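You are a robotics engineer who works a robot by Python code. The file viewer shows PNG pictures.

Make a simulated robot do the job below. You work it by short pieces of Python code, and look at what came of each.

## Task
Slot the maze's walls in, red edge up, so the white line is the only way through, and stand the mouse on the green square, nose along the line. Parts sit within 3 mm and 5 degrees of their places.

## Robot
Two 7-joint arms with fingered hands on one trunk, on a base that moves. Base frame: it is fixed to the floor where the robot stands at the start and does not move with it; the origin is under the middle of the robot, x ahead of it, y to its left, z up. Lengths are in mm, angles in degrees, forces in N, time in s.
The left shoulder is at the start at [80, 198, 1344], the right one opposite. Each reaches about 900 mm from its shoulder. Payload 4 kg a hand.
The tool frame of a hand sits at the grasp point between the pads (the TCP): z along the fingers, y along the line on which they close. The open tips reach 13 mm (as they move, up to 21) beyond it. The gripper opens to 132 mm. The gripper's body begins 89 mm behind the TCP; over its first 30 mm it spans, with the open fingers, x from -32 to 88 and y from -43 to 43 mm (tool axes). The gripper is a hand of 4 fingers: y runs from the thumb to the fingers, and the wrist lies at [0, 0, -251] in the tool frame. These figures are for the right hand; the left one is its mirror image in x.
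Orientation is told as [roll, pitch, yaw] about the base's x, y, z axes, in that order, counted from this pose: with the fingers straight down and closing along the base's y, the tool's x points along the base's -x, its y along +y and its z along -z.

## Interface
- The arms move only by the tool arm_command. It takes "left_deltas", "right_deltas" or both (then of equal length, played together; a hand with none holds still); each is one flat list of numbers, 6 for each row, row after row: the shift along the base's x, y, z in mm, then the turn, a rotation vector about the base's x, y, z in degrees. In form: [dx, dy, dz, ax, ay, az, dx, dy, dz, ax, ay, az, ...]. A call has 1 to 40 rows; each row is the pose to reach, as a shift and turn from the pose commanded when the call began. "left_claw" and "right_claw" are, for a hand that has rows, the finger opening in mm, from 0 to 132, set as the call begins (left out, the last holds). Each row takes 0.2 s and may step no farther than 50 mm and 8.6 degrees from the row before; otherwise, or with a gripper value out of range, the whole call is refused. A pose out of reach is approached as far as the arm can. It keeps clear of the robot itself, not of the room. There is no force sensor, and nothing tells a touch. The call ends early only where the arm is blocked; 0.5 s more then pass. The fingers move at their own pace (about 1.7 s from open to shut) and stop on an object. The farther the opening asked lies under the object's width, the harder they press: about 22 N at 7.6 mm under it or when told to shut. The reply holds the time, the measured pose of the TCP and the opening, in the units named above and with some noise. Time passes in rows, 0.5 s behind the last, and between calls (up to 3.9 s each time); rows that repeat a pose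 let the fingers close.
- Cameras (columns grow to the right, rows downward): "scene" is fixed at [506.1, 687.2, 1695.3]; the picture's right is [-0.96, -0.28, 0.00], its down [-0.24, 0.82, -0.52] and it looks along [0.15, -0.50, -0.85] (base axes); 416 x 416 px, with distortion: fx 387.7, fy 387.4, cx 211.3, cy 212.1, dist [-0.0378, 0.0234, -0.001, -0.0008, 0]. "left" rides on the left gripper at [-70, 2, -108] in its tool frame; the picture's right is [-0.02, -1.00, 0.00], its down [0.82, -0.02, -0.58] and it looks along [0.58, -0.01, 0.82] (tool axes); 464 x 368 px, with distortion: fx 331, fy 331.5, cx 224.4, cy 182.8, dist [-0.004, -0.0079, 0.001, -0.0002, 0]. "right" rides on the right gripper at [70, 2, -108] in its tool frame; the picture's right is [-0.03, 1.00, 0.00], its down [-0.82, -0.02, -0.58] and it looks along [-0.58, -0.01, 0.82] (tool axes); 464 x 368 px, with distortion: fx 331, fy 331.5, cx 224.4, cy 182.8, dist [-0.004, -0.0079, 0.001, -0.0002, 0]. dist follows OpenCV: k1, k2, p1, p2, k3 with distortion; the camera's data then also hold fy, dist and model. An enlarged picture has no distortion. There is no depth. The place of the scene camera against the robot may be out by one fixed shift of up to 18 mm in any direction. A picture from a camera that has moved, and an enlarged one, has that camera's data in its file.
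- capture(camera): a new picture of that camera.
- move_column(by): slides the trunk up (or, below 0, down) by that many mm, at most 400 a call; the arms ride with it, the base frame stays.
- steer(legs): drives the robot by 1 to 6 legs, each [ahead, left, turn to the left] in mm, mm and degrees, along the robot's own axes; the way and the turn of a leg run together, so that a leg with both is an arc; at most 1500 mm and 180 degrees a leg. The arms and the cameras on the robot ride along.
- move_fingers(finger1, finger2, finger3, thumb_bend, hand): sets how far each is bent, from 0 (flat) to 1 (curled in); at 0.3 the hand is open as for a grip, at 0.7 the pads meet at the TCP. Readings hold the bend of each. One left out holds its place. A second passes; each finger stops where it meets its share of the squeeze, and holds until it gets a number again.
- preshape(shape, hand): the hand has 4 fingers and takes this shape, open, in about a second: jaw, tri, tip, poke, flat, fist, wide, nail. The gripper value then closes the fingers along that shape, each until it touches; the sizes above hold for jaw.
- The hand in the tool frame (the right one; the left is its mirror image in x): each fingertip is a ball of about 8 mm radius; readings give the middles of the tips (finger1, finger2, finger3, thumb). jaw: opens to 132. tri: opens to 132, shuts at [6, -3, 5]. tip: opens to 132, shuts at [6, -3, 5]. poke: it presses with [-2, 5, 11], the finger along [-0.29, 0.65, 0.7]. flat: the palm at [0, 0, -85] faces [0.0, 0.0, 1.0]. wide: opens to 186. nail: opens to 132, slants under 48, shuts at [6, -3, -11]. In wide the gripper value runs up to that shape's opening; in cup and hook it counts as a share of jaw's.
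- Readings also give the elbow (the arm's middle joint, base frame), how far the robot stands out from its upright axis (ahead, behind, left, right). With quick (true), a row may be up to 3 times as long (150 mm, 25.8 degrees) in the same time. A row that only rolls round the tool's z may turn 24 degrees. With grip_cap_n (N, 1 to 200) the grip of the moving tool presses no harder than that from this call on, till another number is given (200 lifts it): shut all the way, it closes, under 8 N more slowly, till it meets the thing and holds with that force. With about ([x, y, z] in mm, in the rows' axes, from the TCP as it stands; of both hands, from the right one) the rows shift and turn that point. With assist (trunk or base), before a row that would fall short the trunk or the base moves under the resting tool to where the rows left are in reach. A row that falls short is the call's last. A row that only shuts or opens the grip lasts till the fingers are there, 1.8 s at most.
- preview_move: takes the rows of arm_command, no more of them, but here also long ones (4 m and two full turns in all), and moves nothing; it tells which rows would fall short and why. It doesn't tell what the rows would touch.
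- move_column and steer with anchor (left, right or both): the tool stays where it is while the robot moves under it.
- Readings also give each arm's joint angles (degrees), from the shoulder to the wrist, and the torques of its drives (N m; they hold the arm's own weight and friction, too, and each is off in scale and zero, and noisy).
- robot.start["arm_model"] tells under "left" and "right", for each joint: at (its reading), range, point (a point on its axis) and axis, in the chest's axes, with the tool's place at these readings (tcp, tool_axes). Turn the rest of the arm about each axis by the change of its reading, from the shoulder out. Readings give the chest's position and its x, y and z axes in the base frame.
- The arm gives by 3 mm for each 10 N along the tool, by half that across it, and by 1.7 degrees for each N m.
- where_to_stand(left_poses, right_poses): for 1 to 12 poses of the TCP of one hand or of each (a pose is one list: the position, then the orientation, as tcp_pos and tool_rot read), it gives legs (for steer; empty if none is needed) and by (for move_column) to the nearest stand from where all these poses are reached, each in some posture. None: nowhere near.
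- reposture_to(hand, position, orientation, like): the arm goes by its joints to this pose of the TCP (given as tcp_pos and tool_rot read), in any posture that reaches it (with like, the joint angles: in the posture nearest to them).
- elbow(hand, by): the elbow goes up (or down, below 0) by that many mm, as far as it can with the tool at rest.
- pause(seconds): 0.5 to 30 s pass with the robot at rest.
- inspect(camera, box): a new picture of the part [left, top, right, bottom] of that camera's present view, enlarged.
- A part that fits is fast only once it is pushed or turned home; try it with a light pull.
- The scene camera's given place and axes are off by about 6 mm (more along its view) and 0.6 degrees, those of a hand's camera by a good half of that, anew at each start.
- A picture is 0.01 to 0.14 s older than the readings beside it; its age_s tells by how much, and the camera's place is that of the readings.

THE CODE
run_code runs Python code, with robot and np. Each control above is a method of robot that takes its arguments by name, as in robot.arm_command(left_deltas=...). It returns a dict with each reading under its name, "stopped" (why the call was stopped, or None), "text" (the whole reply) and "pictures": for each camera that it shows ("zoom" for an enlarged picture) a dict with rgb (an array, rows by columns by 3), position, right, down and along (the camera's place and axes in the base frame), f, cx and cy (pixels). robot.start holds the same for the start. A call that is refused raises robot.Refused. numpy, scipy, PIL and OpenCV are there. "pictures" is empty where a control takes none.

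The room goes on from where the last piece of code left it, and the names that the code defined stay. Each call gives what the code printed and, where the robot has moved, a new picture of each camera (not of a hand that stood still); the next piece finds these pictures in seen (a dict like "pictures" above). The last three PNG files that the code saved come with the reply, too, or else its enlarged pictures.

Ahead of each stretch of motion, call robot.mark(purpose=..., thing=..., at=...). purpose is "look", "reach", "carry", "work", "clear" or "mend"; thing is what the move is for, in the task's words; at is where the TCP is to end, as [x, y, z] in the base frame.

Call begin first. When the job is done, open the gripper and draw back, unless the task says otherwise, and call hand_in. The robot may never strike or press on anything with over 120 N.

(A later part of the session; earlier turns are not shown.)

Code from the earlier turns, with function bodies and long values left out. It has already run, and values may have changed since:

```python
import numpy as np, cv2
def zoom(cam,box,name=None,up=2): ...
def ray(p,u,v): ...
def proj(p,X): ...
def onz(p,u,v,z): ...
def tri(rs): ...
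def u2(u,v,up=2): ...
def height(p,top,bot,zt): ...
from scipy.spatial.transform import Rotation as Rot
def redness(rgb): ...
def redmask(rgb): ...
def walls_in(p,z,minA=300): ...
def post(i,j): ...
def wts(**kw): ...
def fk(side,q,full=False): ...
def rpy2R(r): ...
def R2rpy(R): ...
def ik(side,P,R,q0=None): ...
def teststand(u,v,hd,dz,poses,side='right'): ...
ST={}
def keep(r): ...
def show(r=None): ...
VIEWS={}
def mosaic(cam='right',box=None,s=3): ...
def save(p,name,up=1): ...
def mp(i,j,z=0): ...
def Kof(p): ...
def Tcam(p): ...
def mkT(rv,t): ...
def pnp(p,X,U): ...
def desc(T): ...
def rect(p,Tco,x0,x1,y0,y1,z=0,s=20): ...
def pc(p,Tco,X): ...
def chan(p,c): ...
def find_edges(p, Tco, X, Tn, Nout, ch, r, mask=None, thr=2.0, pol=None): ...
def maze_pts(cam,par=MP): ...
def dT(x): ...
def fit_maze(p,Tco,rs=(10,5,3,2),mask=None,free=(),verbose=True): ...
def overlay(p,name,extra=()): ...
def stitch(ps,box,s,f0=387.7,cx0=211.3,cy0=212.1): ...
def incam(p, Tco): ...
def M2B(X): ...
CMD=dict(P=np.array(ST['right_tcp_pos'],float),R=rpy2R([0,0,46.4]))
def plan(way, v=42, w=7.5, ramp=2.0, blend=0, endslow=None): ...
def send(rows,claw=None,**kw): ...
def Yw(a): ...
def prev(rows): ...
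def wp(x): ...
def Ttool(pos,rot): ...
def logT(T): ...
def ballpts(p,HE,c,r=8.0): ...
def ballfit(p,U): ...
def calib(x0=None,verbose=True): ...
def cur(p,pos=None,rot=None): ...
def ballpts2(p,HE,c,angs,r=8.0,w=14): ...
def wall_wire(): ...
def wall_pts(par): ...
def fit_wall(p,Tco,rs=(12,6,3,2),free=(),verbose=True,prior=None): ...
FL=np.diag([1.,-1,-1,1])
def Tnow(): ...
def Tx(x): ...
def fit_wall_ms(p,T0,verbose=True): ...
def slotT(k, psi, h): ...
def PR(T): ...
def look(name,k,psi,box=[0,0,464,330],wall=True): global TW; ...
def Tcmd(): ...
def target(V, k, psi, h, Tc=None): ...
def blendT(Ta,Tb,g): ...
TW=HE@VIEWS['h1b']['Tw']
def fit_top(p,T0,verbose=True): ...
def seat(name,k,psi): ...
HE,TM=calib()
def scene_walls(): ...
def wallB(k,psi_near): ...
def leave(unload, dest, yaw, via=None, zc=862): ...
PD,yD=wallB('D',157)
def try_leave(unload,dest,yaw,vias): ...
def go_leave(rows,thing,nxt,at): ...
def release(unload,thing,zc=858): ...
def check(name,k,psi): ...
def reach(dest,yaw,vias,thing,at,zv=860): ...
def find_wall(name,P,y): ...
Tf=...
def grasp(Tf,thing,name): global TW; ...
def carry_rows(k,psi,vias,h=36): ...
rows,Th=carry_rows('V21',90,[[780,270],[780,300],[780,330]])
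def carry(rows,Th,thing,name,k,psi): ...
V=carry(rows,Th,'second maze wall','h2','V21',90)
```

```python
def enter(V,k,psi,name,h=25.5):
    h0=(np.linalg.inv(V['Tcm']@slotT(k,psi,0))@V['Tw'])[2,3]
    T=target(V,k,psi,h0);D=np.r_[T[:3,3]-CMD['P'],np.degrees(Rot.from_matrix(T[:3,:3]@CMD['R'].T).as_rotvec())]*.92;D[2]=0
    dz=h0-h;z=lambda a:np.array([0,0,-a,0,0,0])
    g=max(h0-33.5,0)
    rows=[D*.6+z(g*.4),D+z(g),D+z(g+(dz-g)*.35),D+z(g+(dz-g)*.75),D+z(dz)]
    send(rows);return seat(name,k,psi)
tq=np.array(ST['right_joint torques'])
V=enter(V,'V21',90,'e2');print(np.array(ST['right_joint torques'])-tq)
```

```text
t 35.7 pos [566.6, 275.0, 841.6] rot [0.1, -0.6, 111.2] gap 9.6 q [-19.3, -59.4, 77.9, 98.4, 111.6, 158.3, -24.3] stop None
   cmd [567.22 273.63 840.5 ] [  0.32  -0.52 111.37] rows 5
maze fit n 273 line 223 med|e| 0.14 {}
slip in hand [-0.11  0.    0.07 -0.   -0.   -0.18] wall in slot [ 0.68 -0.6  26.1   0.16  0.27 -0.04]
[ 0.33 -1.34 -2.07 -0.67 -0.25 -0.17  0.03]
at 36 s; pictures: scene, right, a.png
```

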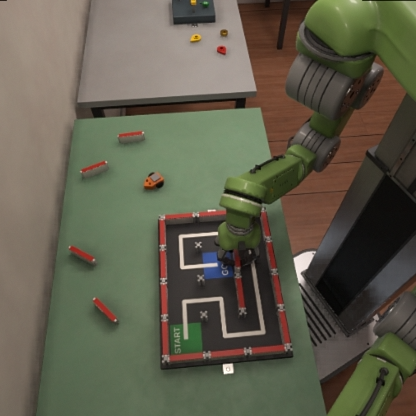

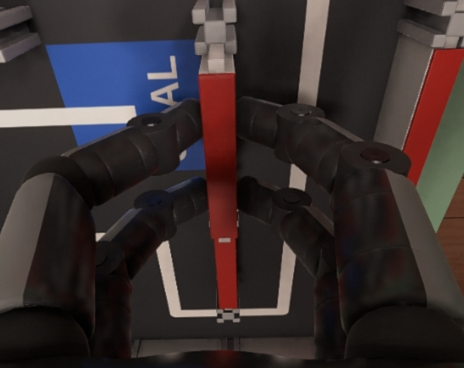

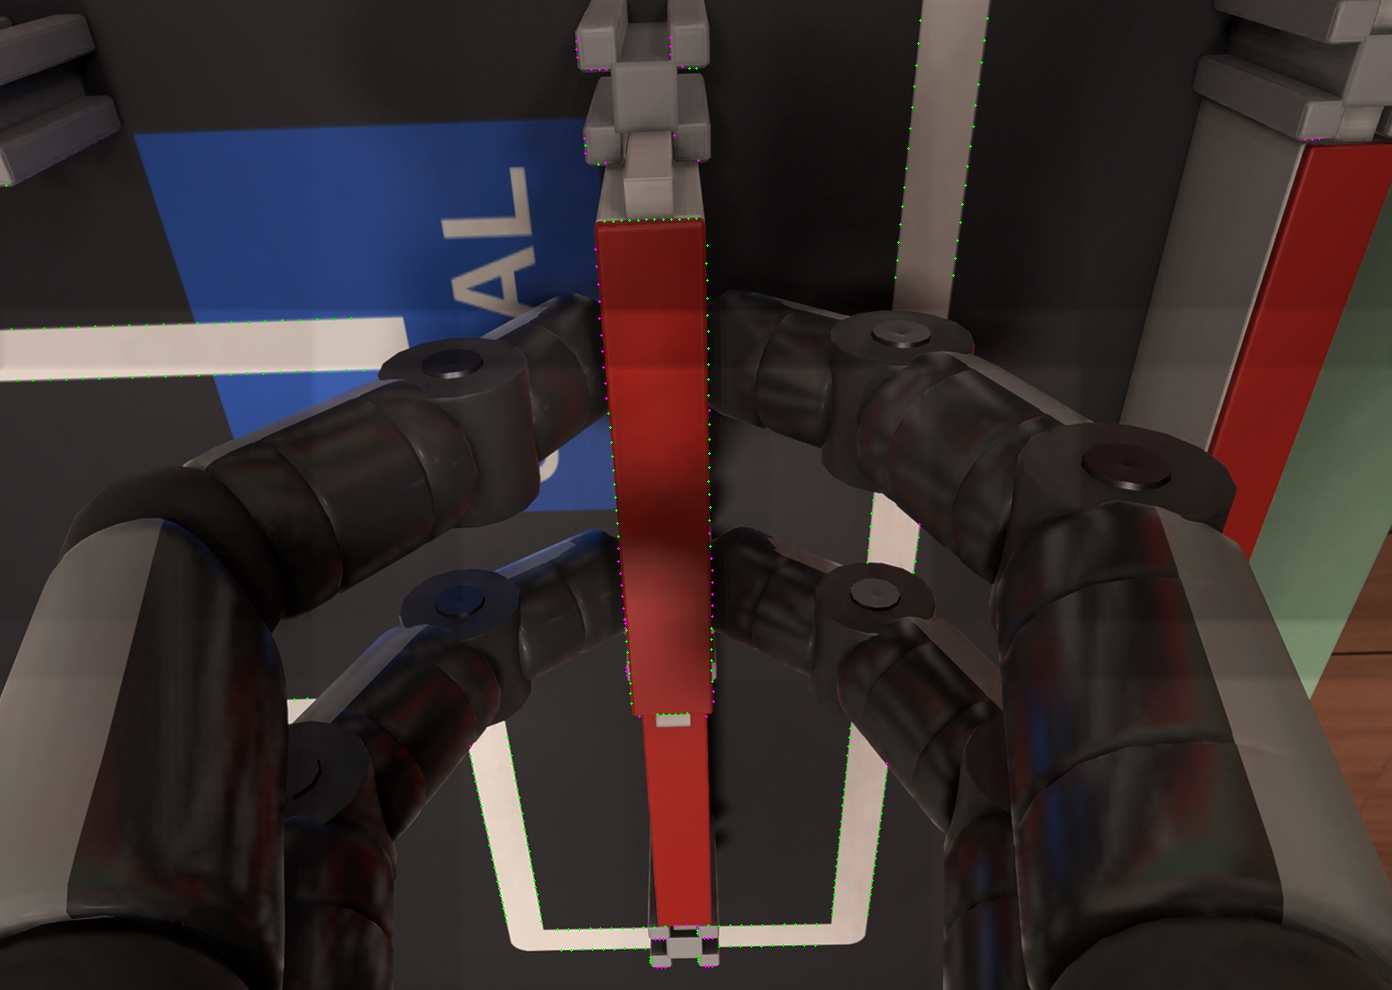

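```python
def home(V,k,psi,thing,name,over=3.):
    E=np.linalg.inv(V['Tcm']@slotT(k,psi,0))@V['Tw'];h0=E[2,3]
    off=-(TM@slotT(k,psi,0))[:3,:3]@np.r_[E[:2,3],0]*.6
    rows=plan([(CMD['P']+off-[0,0,h0+over],CMD['R'])],v=7,endslow=3)
    robot.mark(purpose='work',thing=thing,at=(CMD['P']+off-[0,0,h0]).round(1).tolist())
    tq=np.array(ST['right_joint torques']);send(rows);print('dtorque',np.array(ST['right_joint torques'])-tq)
    return seat(name,k,psi)
V=home(V,'V21',90,'second maze wall','s2')
```

```text
t 37.3 pos [565.9, 275.2, 815.8] rot [0.0, -0.6, 111.2] gap 10.1 q [-19.5, -53.9, 68.5, 100.9, 115.3, 154.0, -20.4] stop None
   cmd [567.4  274.14 811.39] [  0.32  -0.52 111.37] rows 7
dtorque [-1.23 -1.37 -2.96 -2.79  0.57  0.46  0.06]
maze fit n 208 line 158 med|e| 0.17 {}
slip in hand [ 0.37  0.16  1.08 -0.   -0.    0.18] wall in slot [-0.05 -0.42  0.73  0.15  0.54  0.22]
at 37 s; pictures: scene, right, a.png
```

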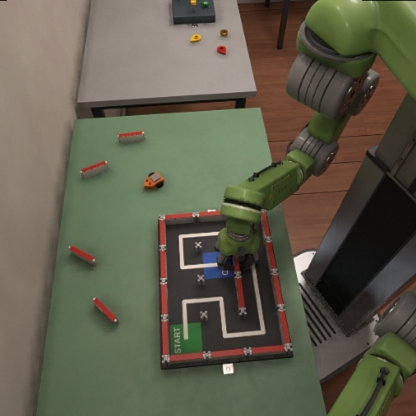

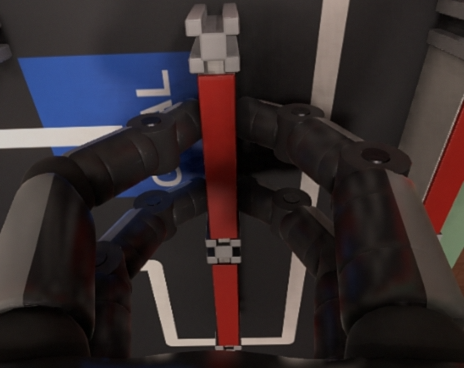

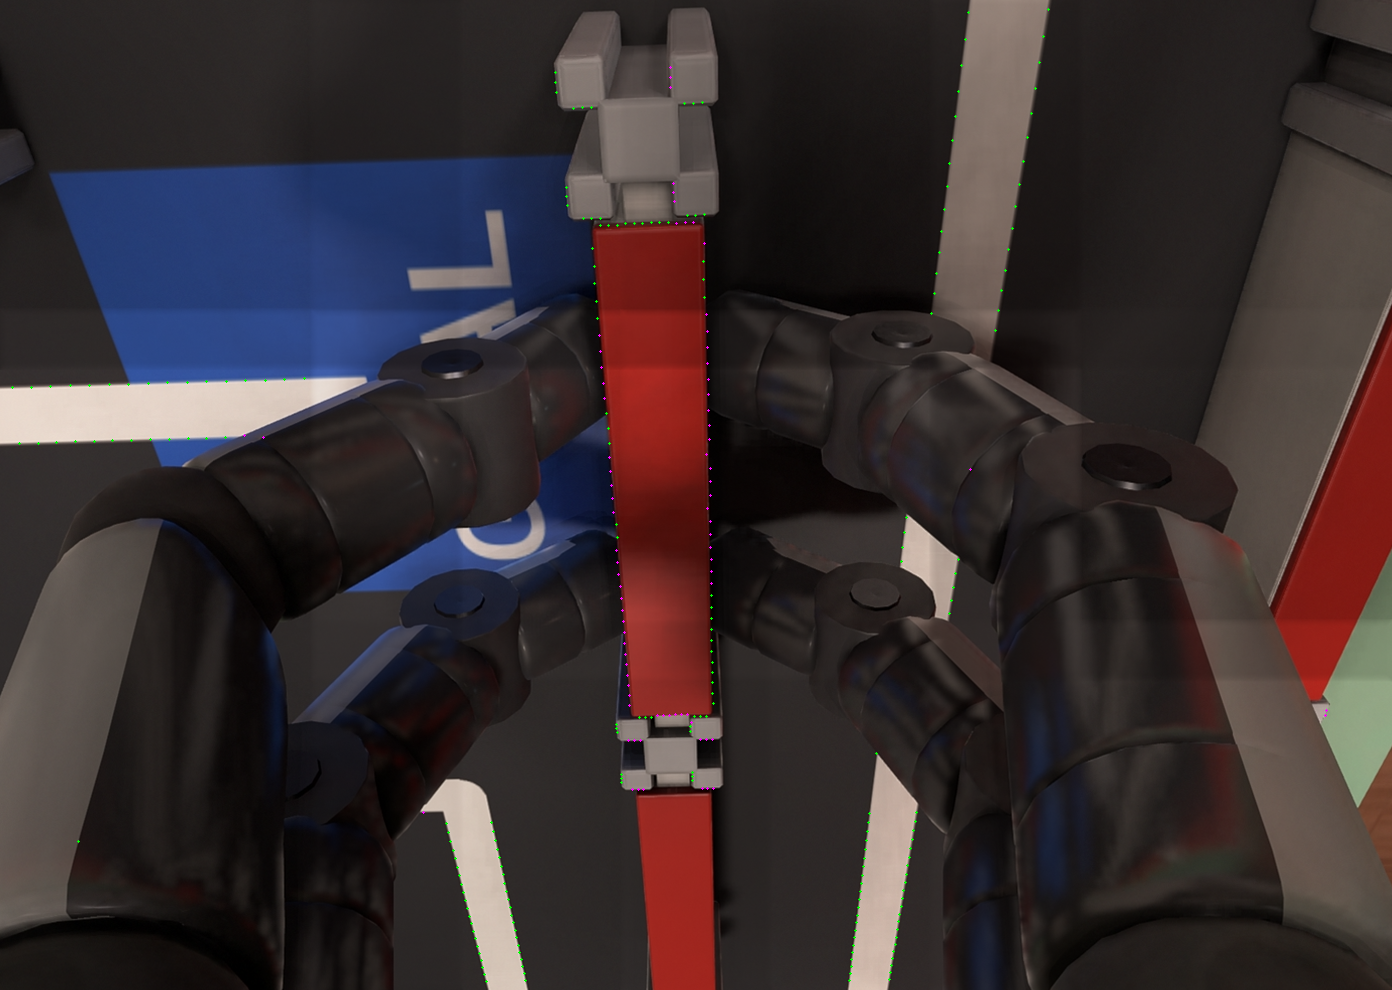

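```python
release(3.5,'second maze wall')
ws=scene_walls()
PB,yB=wallB('B',26)
if reach(PB+[0,0,30],yB,[[790,270],[810,290],[820,320],[800,350]],'third maze wall',PB-[0,0,7]): Tf=find_wall('f3',PB,yB)
```

```text
t 38.6 pos [568.4, 275.2, 859.7] rot [0.3, -0.7, 111.1] gap 31.1 q [-19.1, -63.0, 84.8, 95.9, 108.7, 161.4, -27.5] stop None
   cmd [567.4  274.14 858.  ] [  0.32  -0.52 111.37] rows 5
[ 361.8  -675.59] 4.8 [72.6  12.86] [988.91 -43.77 810.55]
[ 467.05 -557.42] 21.8 [72.79 12.8 ] [1042.74  105.04  810.55]
[ 477.92 -277.8 ] 146.8 [73.07 12.21] [948.97 368.7  810.55]
[ 411.33 -125.72] 132.9 [73.04 12.15] [830.66 485.17 810.55]
every row is in reach
t 43.0 pos [987.2, -45.3, 838.1] rot [0.1, 0.1, 26.4] gap 31.2 q [57.8, 18.3, 49.3, 39.1, 128.9, 136.0, 0.9] stop None
   cmd [988.91 -43.77 840.55] [ 0.    0.   26.56] rows 16
wall fit n 168 med 0.13 {'bodyb': (8, 0.1), 'bodyv': (18, 0.3), 'far': (12, -0.1), 'ftone': (6, 0.1), 'ftons': (6, 0.0), 'near': (12, -0.0), 'side': (70, -0.1), 'tonb': (8, -0.2), 'tone': (6, -0.0), 'tont': (10, 0.2), 'tonv': (12, -0.1)} {}
wall in tool [-2.03 -1.42 27.55  0.05  0.14 -0.11] base [ 989.59  -45.65  810.54   -0.05   -0.24 -153.49] by cmd [ 991.37  -44.13  813.      0.05   -0.14 -153.33]
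at 43 s; pictures: scene, right, b.png
```

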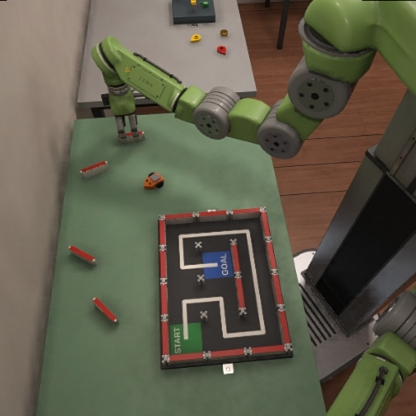

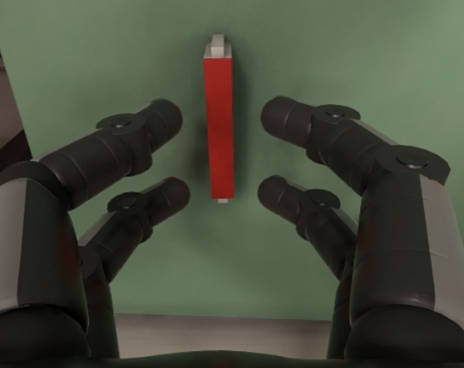

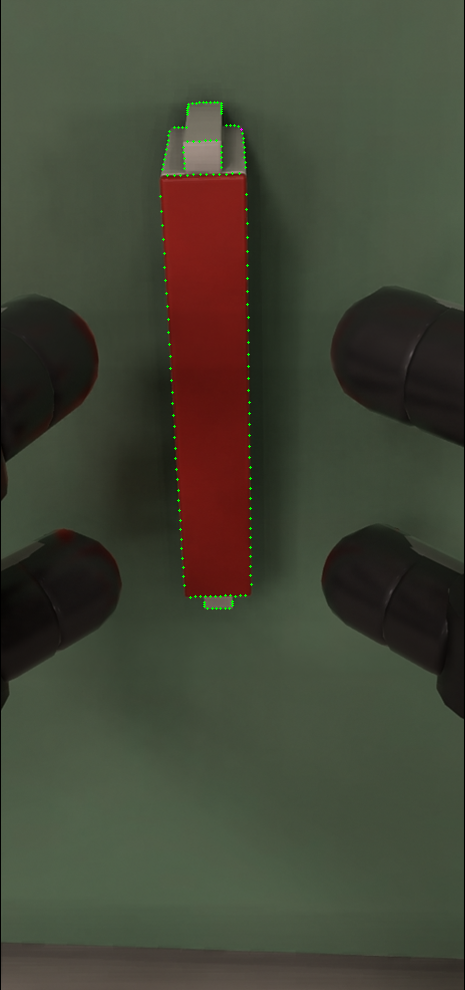

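```python
def grasp(Tf,thing,name):
    global TW
    d=(desc(Tcmd()@HE@Tf)+desc(Tnow()@HE@Tf))/2;y0=R2rpy(CMD['R'])[2];y=desc(Tcmd()@HE@Tf)[5]+180;y+=360*round((y0-y)/360)
    G=d[:3]-[0,0,7.8]
    rows=plan([(G+[0,0,22],Yw(y)),(G,Yw(y))],v=16,blend=8,endslow=2.5)
    robot.mark(purpose='reach',thing=thing,at=G.round(1).tolist())
    send(rows);send([[0]*6],claw=0)
    m=mosaic('right',[150,0,305,270],3);m['_dbg']=[]
    Tw=fit_wall_ms(m,np.linalg.inv(HE)@mkT([0,0,0],[0,0,-7.5])@FL);TW=HE@Tw;print('in tool',desc(TW@FL));overlay(m,'b')
    d=desc(TW@FL);return np.abs(d[:2]).max()<4 and abs(d[2]+7.5)<3 and np.abs(d[3:]).max()<3 and 4<ST['right_finger_gap']<14
if grasp(Tf,'third maze wall','g3'):
    rows,Th=carry_rows('H11',0,[[830,220],[820,250],[810,280],[810,310]])
    if rows is not None: V=carry(rows,Th,'third maze wall','h3','H11',0)
```

```text
t 44.4 pos [990.1, -44.8, 804.6] rot [0.1, 0.1, 26.4] gap 31.2 q [57.8, 19.3, 43.0, 40.7, 133.3, 129.5, 5.3] stop None
   cmd [990.48 -44.89 803.97] [ 0.    0.   26.67] rows 5
t 45.9 pos [990.0, -44.7, 804.4] rot [0.1, 0.2, 26.4] gap 9.1 q [57.8, 19.3, 43.0, 40.7, 133.3, 129.5, 5.3] stop None
   cmd [990.48 -44.89 803.97] [ 0.    0.   26.67] rows 1
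wall fit n 168 med 0.34 {'bodyb': (8, 0.5), 'bodyv': (18, 0.4), 'far': (12, 0.1), 'ftone': (6, -0.6), 'ftons': (6, 0.9), 'near': (12, 0.1), 'side': (70, -0.0), 'tonb': (8, -0.4), 'tone': (6, -0.2), 'tont': (10, 0.2), 'tonv': (12, -0.1)} {}
in tool [-0.44 -0.3  -7.59 -0.45  0.55 -0.2 ]
right hand would fall short: row 12, 13, 14, 15, 16, 17 (row 12: the arm would meet the robot's body; short by 17.0 mm and 0.0 degrees; another posture of the arm reaches the last pose; with assist the robot looks for a place from which the rows are in reach)
right hand would fall short: row 13, 14, 15, 16, 17 (row 13: the arm would meet the robot's body; short by 42.0 mm and 0.0 degrees; another posture of the arm reaches the last pose; with assist the robot looks for a place from which the rows are in reach)
right hand would fall short: row 14 (row 14: the arm would meet the robot's body; short by 36.0 mm and 0.0 degrees; another posture of the arm reaches the last pose; with assist the robot looks for a place from which the rows are in reach)
every row is in reach
via [810, 310]
t 50.6 pos [626.0, 250.0, 850.9] rot [-0.3, -0.3, 21.3] gap 9.8 q [-5.2, -58.3, 80.7, 94.4, 110.5, 158.3, 50.7] stop None
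   cmd [627.26 248.66 851.15] [-0.45 -0.55 21.61] rows 18
maze fit n 193 line 133 med|e| 0.14 {}
maze in base [627.26 247.21 823.64  -0.04   0.16  21.64] expected [627.69 248.57 822.75]
wall fit n 165 med 0.27 {'bodyb': (8, 0.1), 'bodyv': (18, 0.1), 'far': (12, 0.0), 'ftone': (6, -0.0), 'ftons': (6, -0.3), 'near': (12, -0.0), 'side': (70, 0.1), 'tonb': (7, -1.2), 'tone': (6, 0.1), 'tont': (10, 0.6), 'tonv': (10, -0.2)} {}
in tool [-0.72  0.11 -7.9   0.1   1.07  0.19]
wall in slot [-0.44 -3.18 35.16  0.36 -0.61 -0.53] tongue feet [ 40.7   -3.36   3.6  -40.89  -2.61   2.73]
at 51 s; pictures: scene, right, b.png, a.png
```

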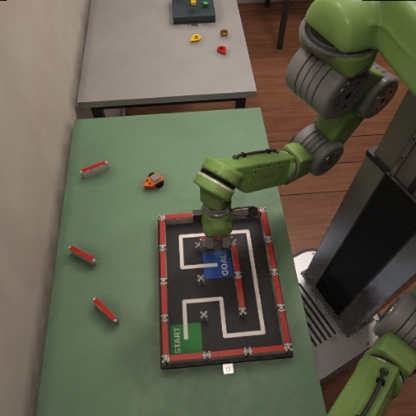

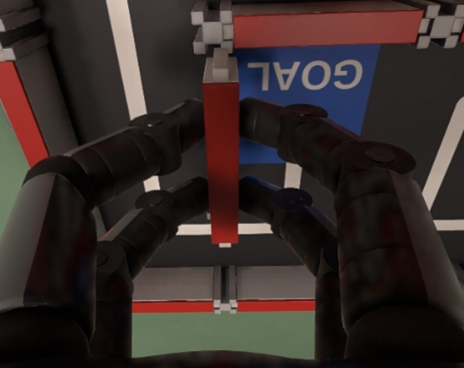

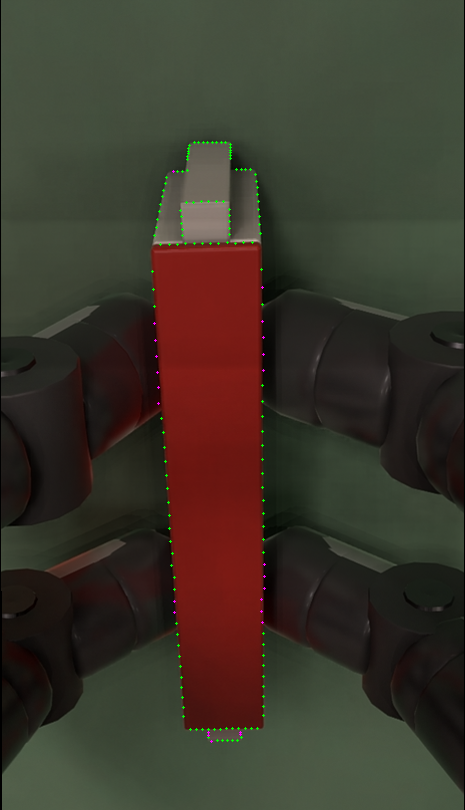

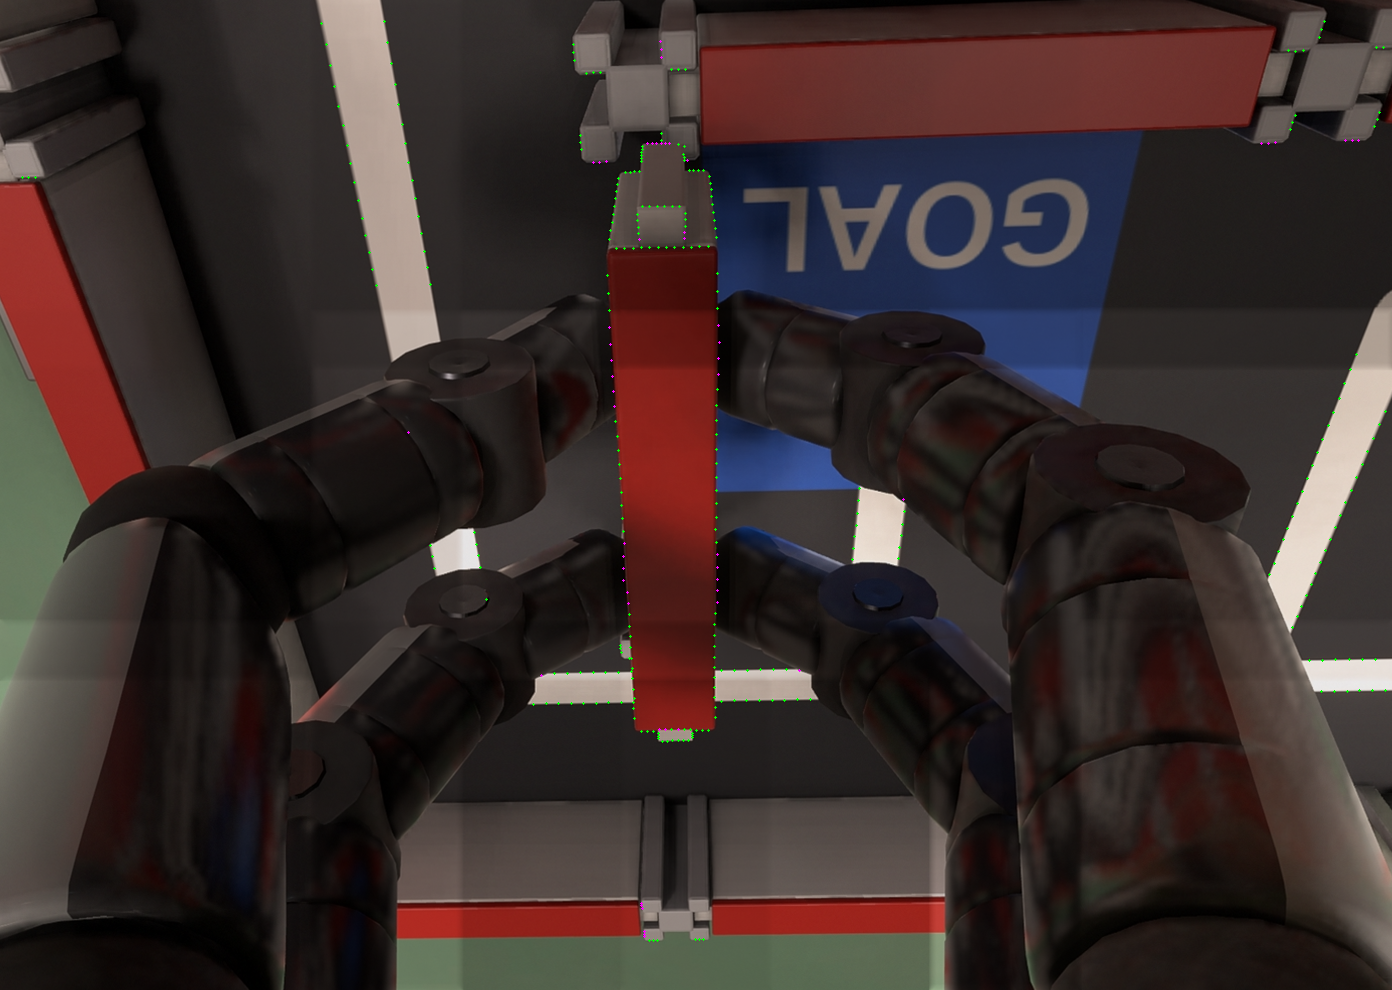

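```python
def trim(V,k,psi,name,h=33.6,g=.9):
    h0=(np.linalg.inv(V['Tcm']@slotT(k,psi,0))@V['Tw'])[2,3]
    T=blendT(Tcmd(),target(V,k,psi,h0),g);T[2,3]=CMD['P'][2]-max(h0-h,0)
    send(plan([PR(T)],v=4,w=1));V=look(name,k,psi);V['cmd']=Tcmd();return V
V=trim(V,'H11',0,'h3b')
```

```text
t 51.5 pos [627.1, 246.6, 848.2] rot [-0.5, -0.8, 21.9] gap 9.8 q [-4.7, -58.7, 79.4, 96.2, 111.0, 157.4, 50.5] stop None
   cmd [628.02 245.92 849.58] [-0.13 -1.1  22.08] rows 3
maze fit n 182 line 133 med|e| 0.15 {}
maze in base [628.16 248.18 822.36  -0.18   0.14  21.69] expected [627.69 248.57 822.75]
wall fit n 168 med 0.33 {'bodyb': (8, 0.6), 'bodyv': (18, 0.1), 'far': (12, 0.0), 'ftone': (6, -0.0), 'ftons': (6, -0.3), 'near': (12, 0.0), 'side': (70, 0.0), 'tonb': (8, -0.6), 'tone': (6, 0.0), 'tont': (10, 0.7), 'tonv': (12, -0.1)} {}
in tool [-0.7   0.11 -7.93  0.07  1.09  0.18]
wall in slot [ 1.06  1.   33.77  0.39 -0.14  0.02] tongue feet [ 41.94   1.23   1.88 -39.66   1.2    1.67]
at 52 s; pictures: scene, right, a.png
```

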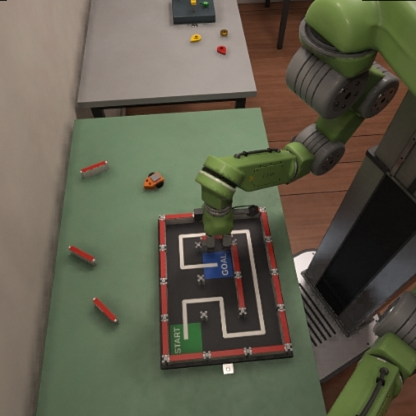

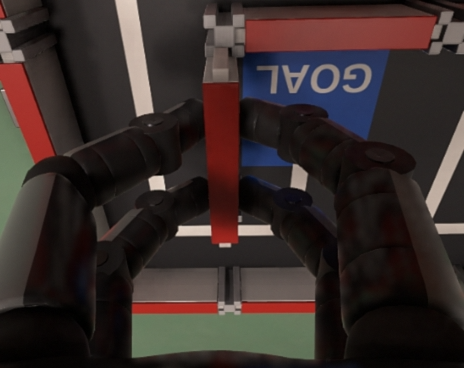

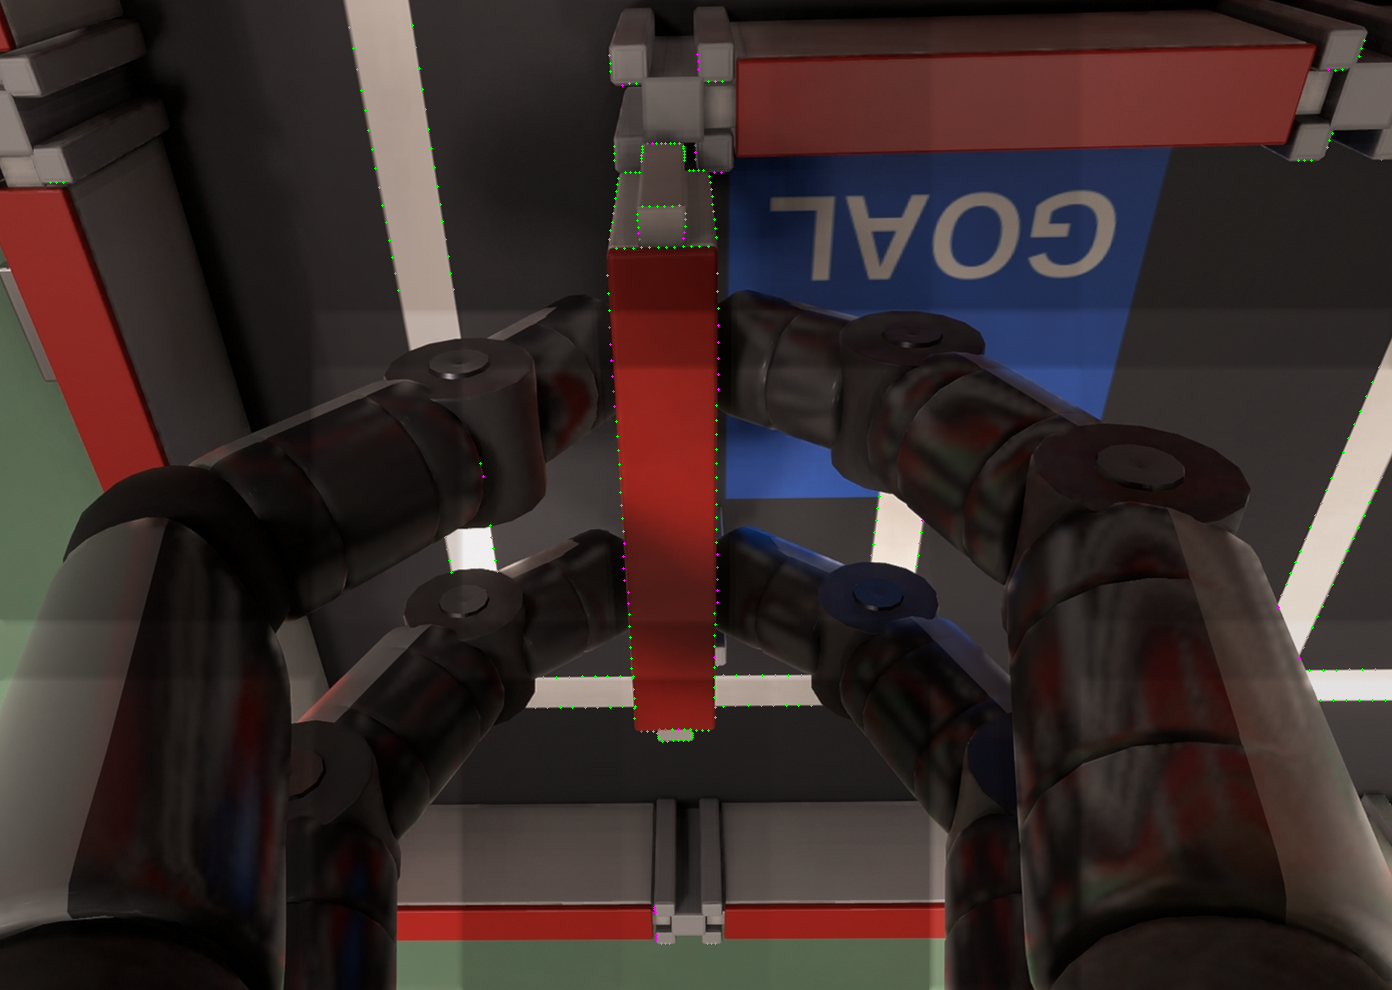

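```python
def enter(V,k,psi,name,h=25.5,gain=.8):
    h0=(np.linalg.inv(V['Tcm']@slotT(k,psi,0))@V['Tw'])[2,3]
    T=target(V,k,psi,h0);D=np.r_[T[:3,3]-CMD['P'],np.degrees(Rot.from_matrix(T[:3,:3]@CMD['R'].T).as_rotvec())]*gain;D[2]=0
    dz=h0-h;z=lambda a:np.array([0,0,-a,0,0,0])
    g=max(h0-33.2,0)
    rows=[D*.7+z(g*.4),D+z(g),D+z(g+(dz-g)*.3),D+z(g+(dz-g)*.72),D+z(dz)]
    tq=np.array(ST['right_joint torques']);send(rows);print('dtorque',np.array(ST['right_joint torques'])-tq);return seat(name,k,psi)
def entered(V,k,psi,h=25.5):
    E=desc(np.linalg.inv(V['Tcm']@slotT(k,psi,0))@V['Tw']);sl=logT(np.linalg.inv(TW)@HE@V['Tw'])
    return E[2]<h+2 and np.abs(E[:2]).max()<1.3 and np.abs(sl[:3]).max()<1.3
V=enter(V,'H11',0,'e3')
if entered(V,'H11',0): V=home(V,'H11',0,'third maze wall','s3')
```

```text
t 52.7 pos [626.7, 247.5, 840.1] rot [0.1, -0.8, 22.1] gap 9.8 q [-4.4, -56.7, 76.3, 96.9, 112.5, 156.2, 51.5] stop None
   cmd [628.51 247.03 841.31] [ 0.18 -1.22 22.06] rows 5
dtorque [-0.68  1.03 -0.32 -0.05 -0.02  0.03  0.05]
maze fit n 181 line 132 med|e| 0.16 {}
slip in hand [ 0.02 -0.03  0.09 -0.   -0.    0.1 ] wall in slot [-0.15 -0.16 25.96 -0.03 -0.21  0.15]
t 54.3 pos [628.5, 247.9, 814.1] rot [0.1, -1.2, 21.9] gap 9.8 q [-4.5, -51.6, 66.4, 100.4, 116.8, 151.0, 55.9] stop None
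   cmd [628.46 246.91 812.35] [ 0.18 -1.22 22.06] rows 7
dtorque [ 0.94 -1.67 -2.91 -1.72 -0.09 -0.09 -0.03]
maze fit n 153 line 113 med|e| 0.17 {}
slip in hand [ 0.46 -0.11  0.53 -0.   -0.    0.33] wall in slot [-0.19  0.31  0.38 -0.11  0.38  0.33]
at 54 s; pictures: scene, right, a.png
```

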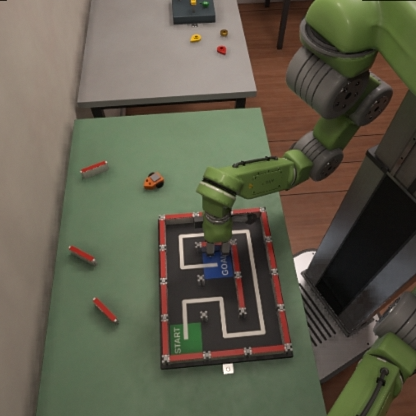

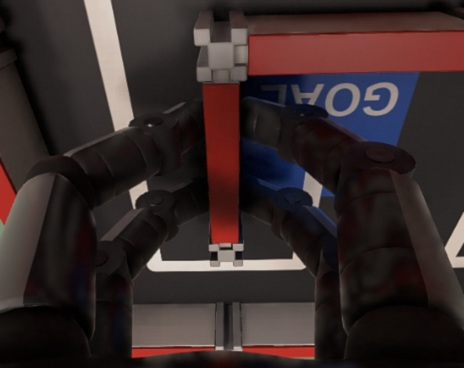

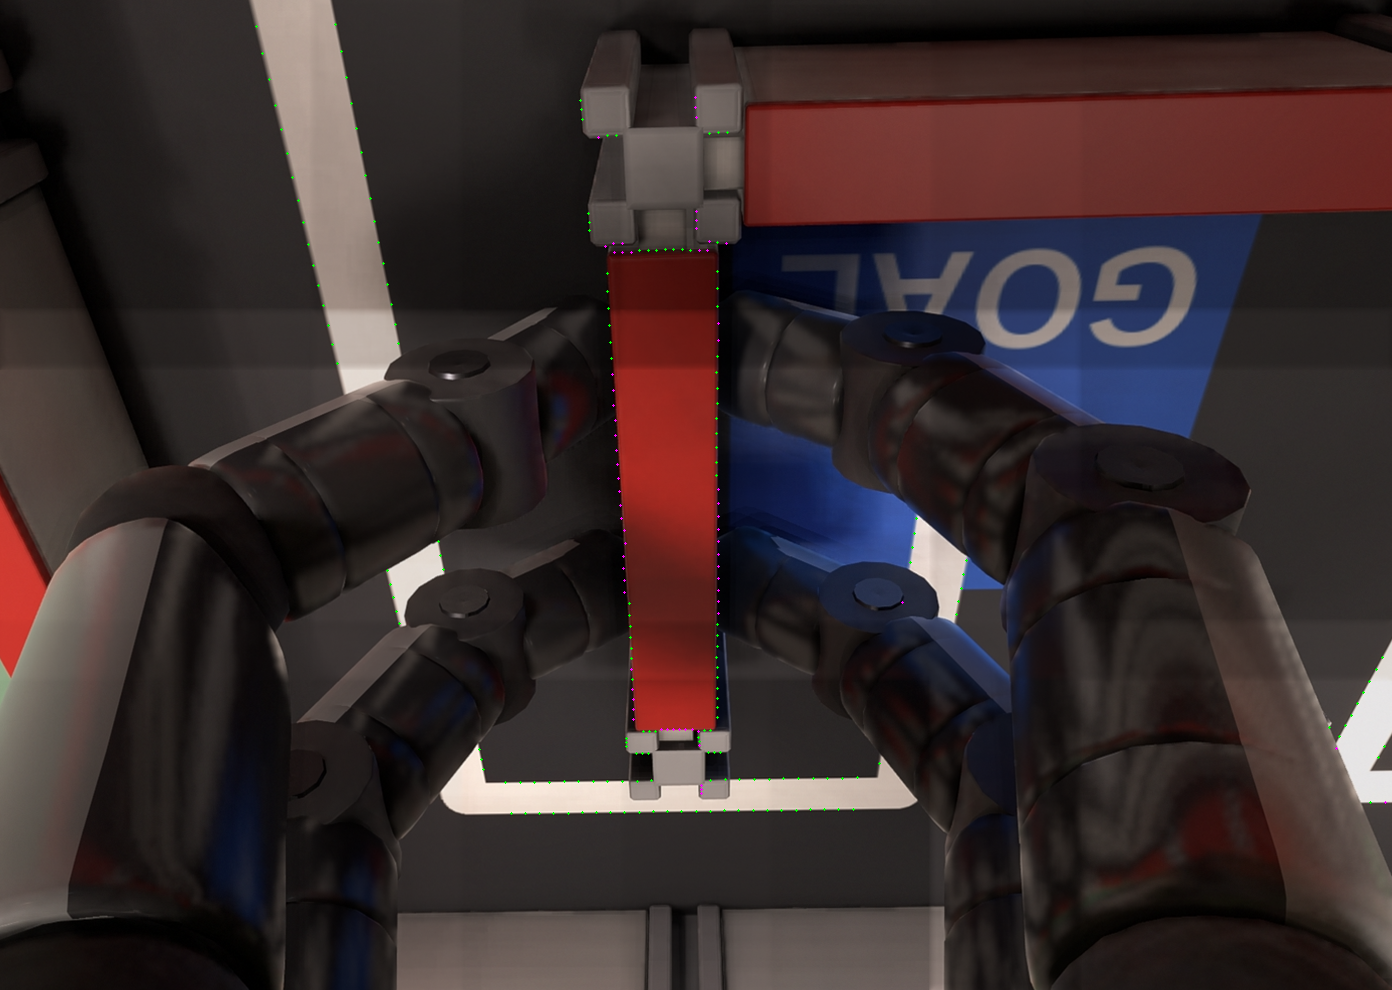

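```python
release(3,'third maze wall')
ws=scene_walls()
PC,yC=wallB('C',43)
if reach(PC+[0,0,30],yC,[None,[820,240],[810,270],[810,300],[800,330]],'fourth maze wall',PC-[0,0,7]): Tf=find_wall('f4',PC,yC)
```

```text
t 55.7 pos [626.8, 244.4, 857.2] rot [0.1, -1.2, 21.9] gap 30.2 q [-4.3, -59.7, 80.6, 97.0, 109.8, 158.9, 48.9] stop None
   cmd [628.46 246.91 858.  ] [ 0.18 -1.22 22.06] rows 5
[ 467.07 -557.41] 21.9 [72.84 12.81] [1042.76  105.06  810.55]
[ 477.92 -277.79] 146.8 [73.09 12.2 ] [948.97 368.7  810.55]
[ 411.34 -125.72] 132.9 [73.04 12.15] [830.67 485.17 810.55]
right hand would fall short: row 3, 4, 5, 6, 7, 8, 9, 10, 11, 12, 13 (row 3: the arm would meet the robot's body; short by 35.0 mm and 2.0 degrees; another posture of the arm reaches the last pose; with assist the robot looks for a place from which the rows are in reach)
right hand would fall short: row 3, 4, 5, 6, 7, 8, 9, 10, 11, 12, 13 (row 3: the arm would meet the robot's body; short by 22.0 mm and 1.0 degrees; another posture of the arm reaches the last pose; with assist the robot looks for a place from which the rows are in reach)
right hand would fall short: row 4, 5, 6, 7, 8, 9, 10, 11, 12, 13 (row 4: the arm would meet the robot's body; short by 42.0 mm and 2.0 degrees; another posture of the arm reaches the last pose; with assist the robot looks for a place from which the rows are in reach)
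every row is in reach
t 59.5 pos [1044.1, 106.5, 841.5] rot [0.2, 0.1, 43.7] gap 30.5 q [41.8, 34.0, 39.0, 27.7, 135.9, 125.7, 6.5] stop None
   cmd [1042.76  105.06  840.55] [ 0.    0.   43.66] rows 14
wall fit n 168 med 0.13 {'bodyb': (8, 0.0), 'bodyv': (18, 0.4), 'far': (12, -0.2), 'ftone': (6, 0.2), 'ftons': (6, 0.0), 'near': (12, -0.2), 'side': (70, -0.0), 'tonb': (8, -0.1), 'tone': (6, 0.2), 'tont': (10, 0.1), 'tonv': (12, 0.0)} {}
wall in tool [ 1.25 -0.87 29.96  0.19  0.13 -0.  ] base [1043.68  105.05  811.54   -0.01   -0.23 -136.29] by cmd [1042.45  103.57  810.59    0.19   -0.13 -136.34]
at 60 s; pictures: scene, right, b.png
```

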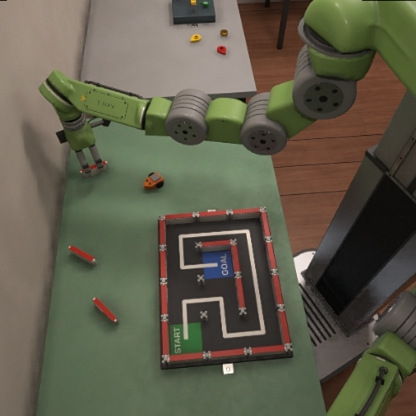

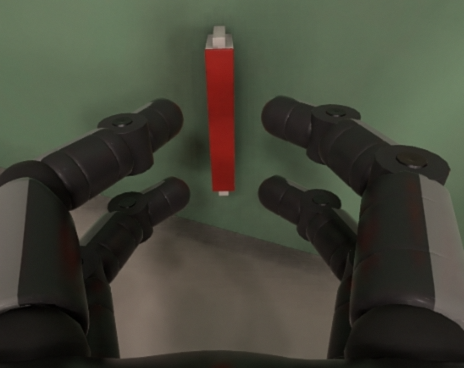

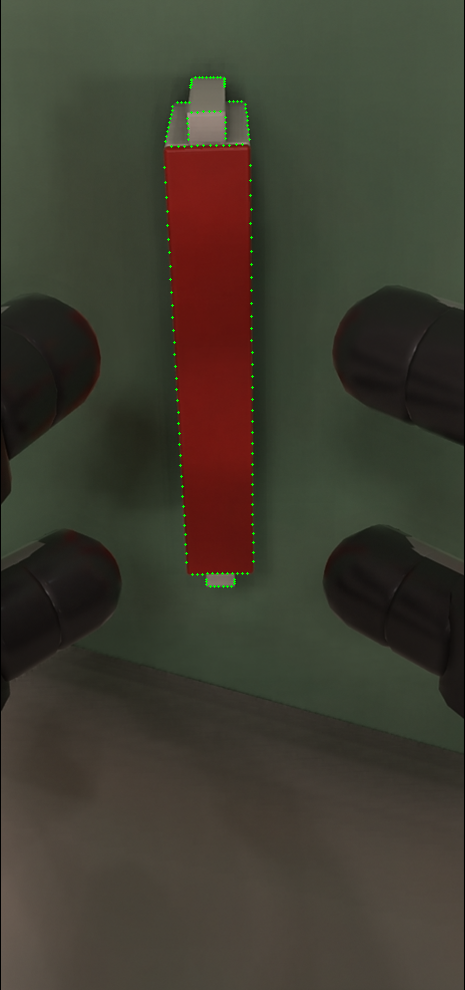

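```python
def carry_rows(k,psi,vias,h=36.5):
    Th=TM@slotT(k,psi,h)@np.linalg.inv(TW);P0=CMD['P'].copy();y0=R2rpy(CMD['R'])[2];y1=R2rpy(Th[:3,:3])[2];y1+=360*round((y0-y1)/360)
    for via in vias:
        way=[(np.r_[P0[:2],876],CMD['R'])]
        if via is not None:
            a=np.linalg.norm(P0[:2]-via);b=np.linalg.norm(Th[:2,3]-via);way.append((np.r_[via,878],Yw(y0+(y1-y0)*a/(a+b))))
        rows=plan(way+[(Th[:3,3]+[0,0,24],Th[:3,:3]),(Th[:3,3]+[0,0,3],Th[:3,:3])],blend=45,endslow=3.5)
        rows=np.r_[rows,[rows[-1]-[0,0,2,0,0,0],rows[-1]-[0,0,3,0,0,0]]]
        if prev(rows): print('via',via);return rows,Th
    return None,Th
if grasp(Tf,'fourth maze wall','g4'):
    rows,Th=carry_rows('H12',0,[None,[820,260],[810,290],[810,320]])
    if rows is not None: V=carry(rows,Th,'fourth maze wall','h4','H12',0)
```

```text
t 61.1 pos [1042.5, 106.1, 802.1] rot [0.2, 0.1, 43.6] gap 30.5 q [41.9, 34.5, 32.9, 29.1, 139.7, 119.1, 10.3] stop None
   cmd [1043.07  104.31  803.27] [ 0.    0.   43.66] rows 5
t 62.6 pos [1042.5, 106.1, 802.1] rot [0.2, 0.1, 43.6] gap 6.5 q [41.9, 34.5, 33.0, 29.1, 139.7, 119.2, 10.3] stop None
   cmd [1043.07  104.31  803.27] [ 0.    0.   43.66] rows 1
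wall fit n 168 med 0.26 {'bodyb': (8, 0.2), 'bodyv': (18, 0.4), 'far': (12, 0.1), 'ftone': (6, -0.3), 'ftons': (6, -0.0), 'near': (12, -0.0), 'side': (70, -0.0), 'tonb': (8, -0.5), 'tone': (6, 0.1), 'tont': (10, 0.1), 'tonv': (12, -0.0)} {}
in tool [ 0.33  1.04 -9.04 -0.03 -0.55 -0.59]
right hand would fall short: row 11, 12, 13, 14, 15, 16, 17, 18, 19 (row 11: the arm would meet the robot's body; short by 18.0 mm and 1.0 degrees; another posture of the arm reaches the last pose; with assist the robot looks for a place from which the rows are in reach)
every row is in reach
via [820, 260]
t 67.4 pos [593.5, 331.9, 849.4] rot [0.0, 0.7, 21.1] gap 6.9 q [-19.4, -45.0, 81.7, 80.2, 109.1, 160.9, 63.4] stop None
   cmd [594.87 331.25 850.2 ] [-0.03  0.55 21.22] rows 19
maze fit n 155 line 96 med|e| 0.21 {}
maze in base [593.84 330.59 822.79  -0.09   0.15  21.74] expected [594.26 332.14 822.75]
wall fit n 168 med 0.44 {'bodyb': (8, 0.0), 'bodyv': (18, 0.0), 'far': (12, 0.1), 'ftone': (6, -0.2), 'ftons': (6, -0.2), 'near': (12, 0.6), 'side': (70, 0.5), 'tonb': (8, -1.1), 'tone': (6, -0.0), 'tont': (10, 0.1), 'tonv': (12, -0.1)} {}
in tool [ 0.11  1.49 -9.26  0.61 -0.27 -0.33]
wall in slot [-0.09 -2.78 35.88  0.52 -0.28 -0.31] tongue feet [ 40.86  -2.72   4.07 -40.74  -2.27   3.68]
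at 67 s; pictures: scene, right, b.png, a.png
```

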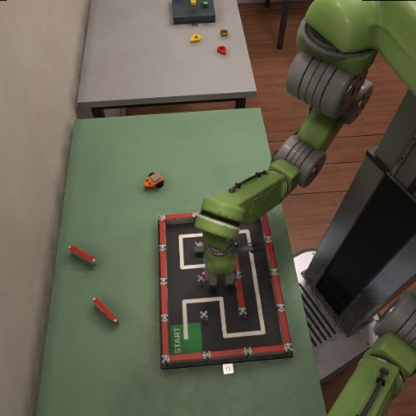

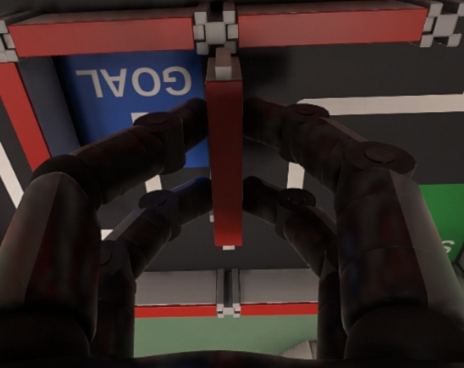

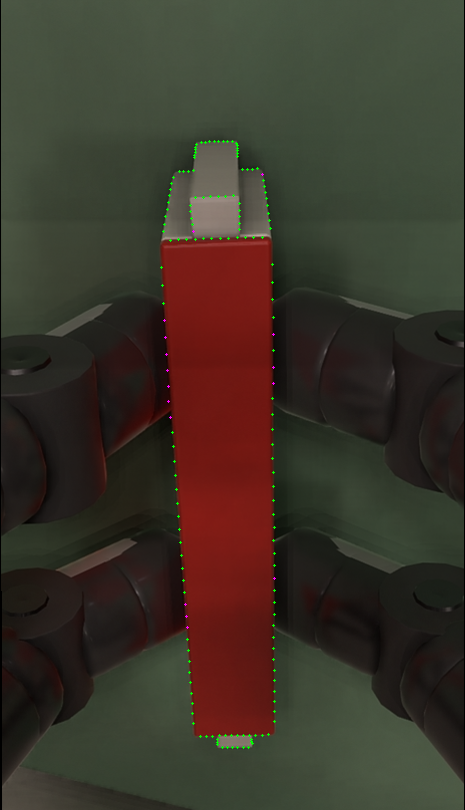

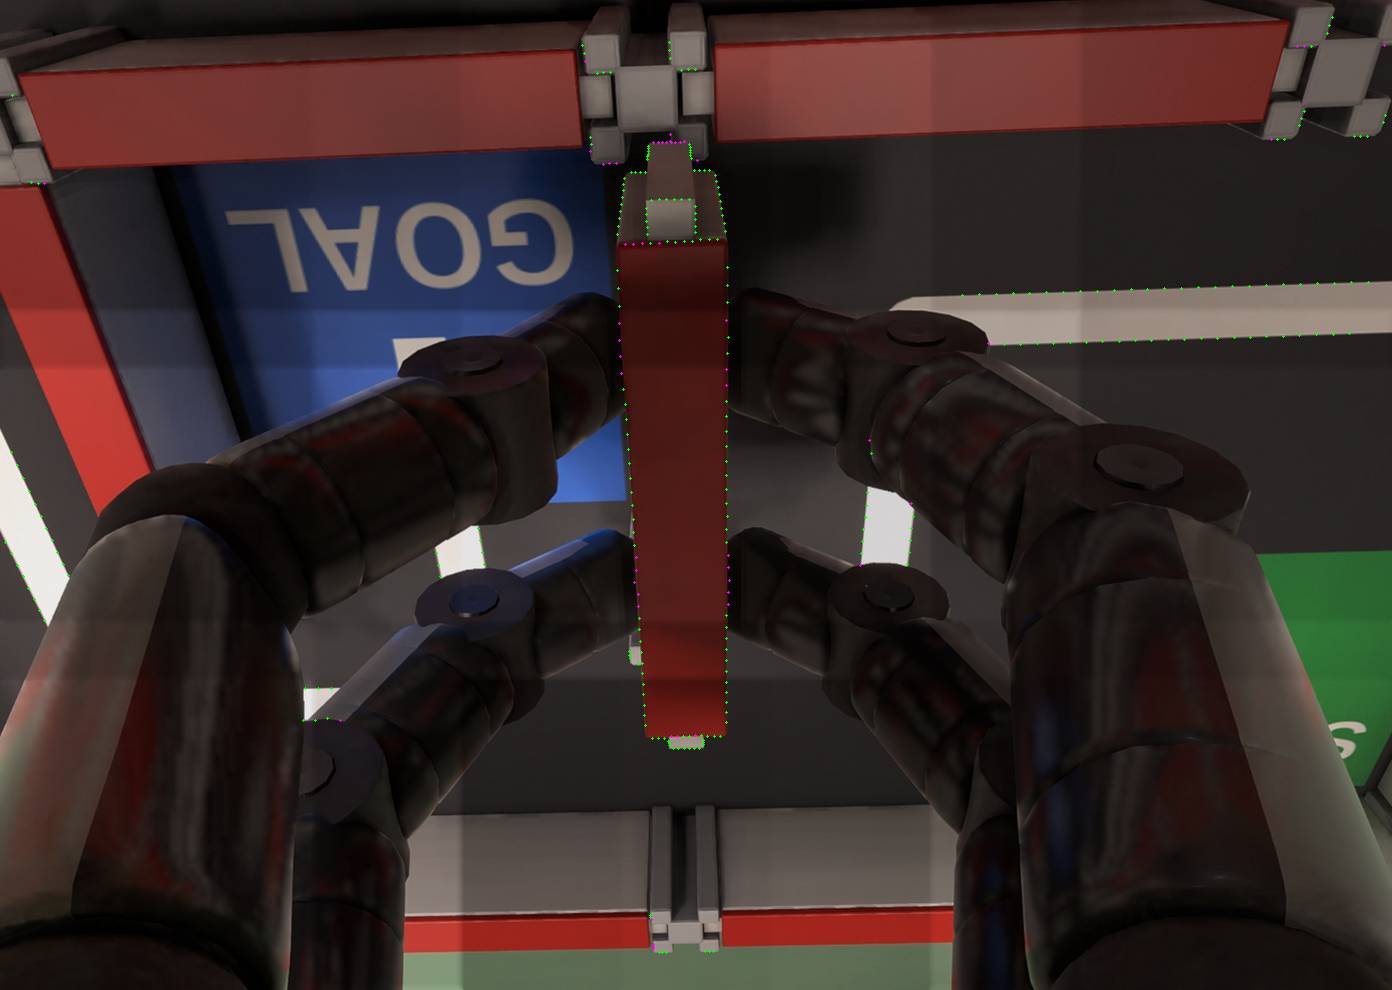

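```python
V=trim(V,'H12',0,'h4b',g=.8)
```

```text
t 68.3 pos [595.4, 330.4, 848.6] rot [0.2, 0.6, 21.1] gap 6.9 q [-18.6, -45.4, 81.0, 81.5, 109.8, 160.5, 63.1] stop None
   cmd [595.65 329.24 847.92] [ 0.38  0.33 21.47] rows 3
maze fit n 147 line 91 med|e| 0.2 {}
maze in base [594.28 332.15 823.    -0.14   0.07  21.73] expected [594.26 332.14 822.75]
wall fit n 168 med 0.4 {'bodyb': (8, 0.0), 'bodyv': (18, -0.0), 'far': (12, 0.1), 'ftone': (6, -0.2), 'ftons': (6, -0.2), 'near': (12, 0.3), 'side': (70, 0.4), 'tonb': (8, -1.1), 'tone': (6, 0.1), 'tont': (10, 0.1), 'tonv': (12, -0.1)} {}
in tool [ 0.1   1.49 -9.23  0.58 -0.3  -0.32]
wall in slot [-0.36  0.67 34.84  0.23 -0.23 -0.31] tongue feet [ 40.57   0.57   3.   -41.03   1.02   2.68]
at 68 s; pictures: scene, right, a.png
```

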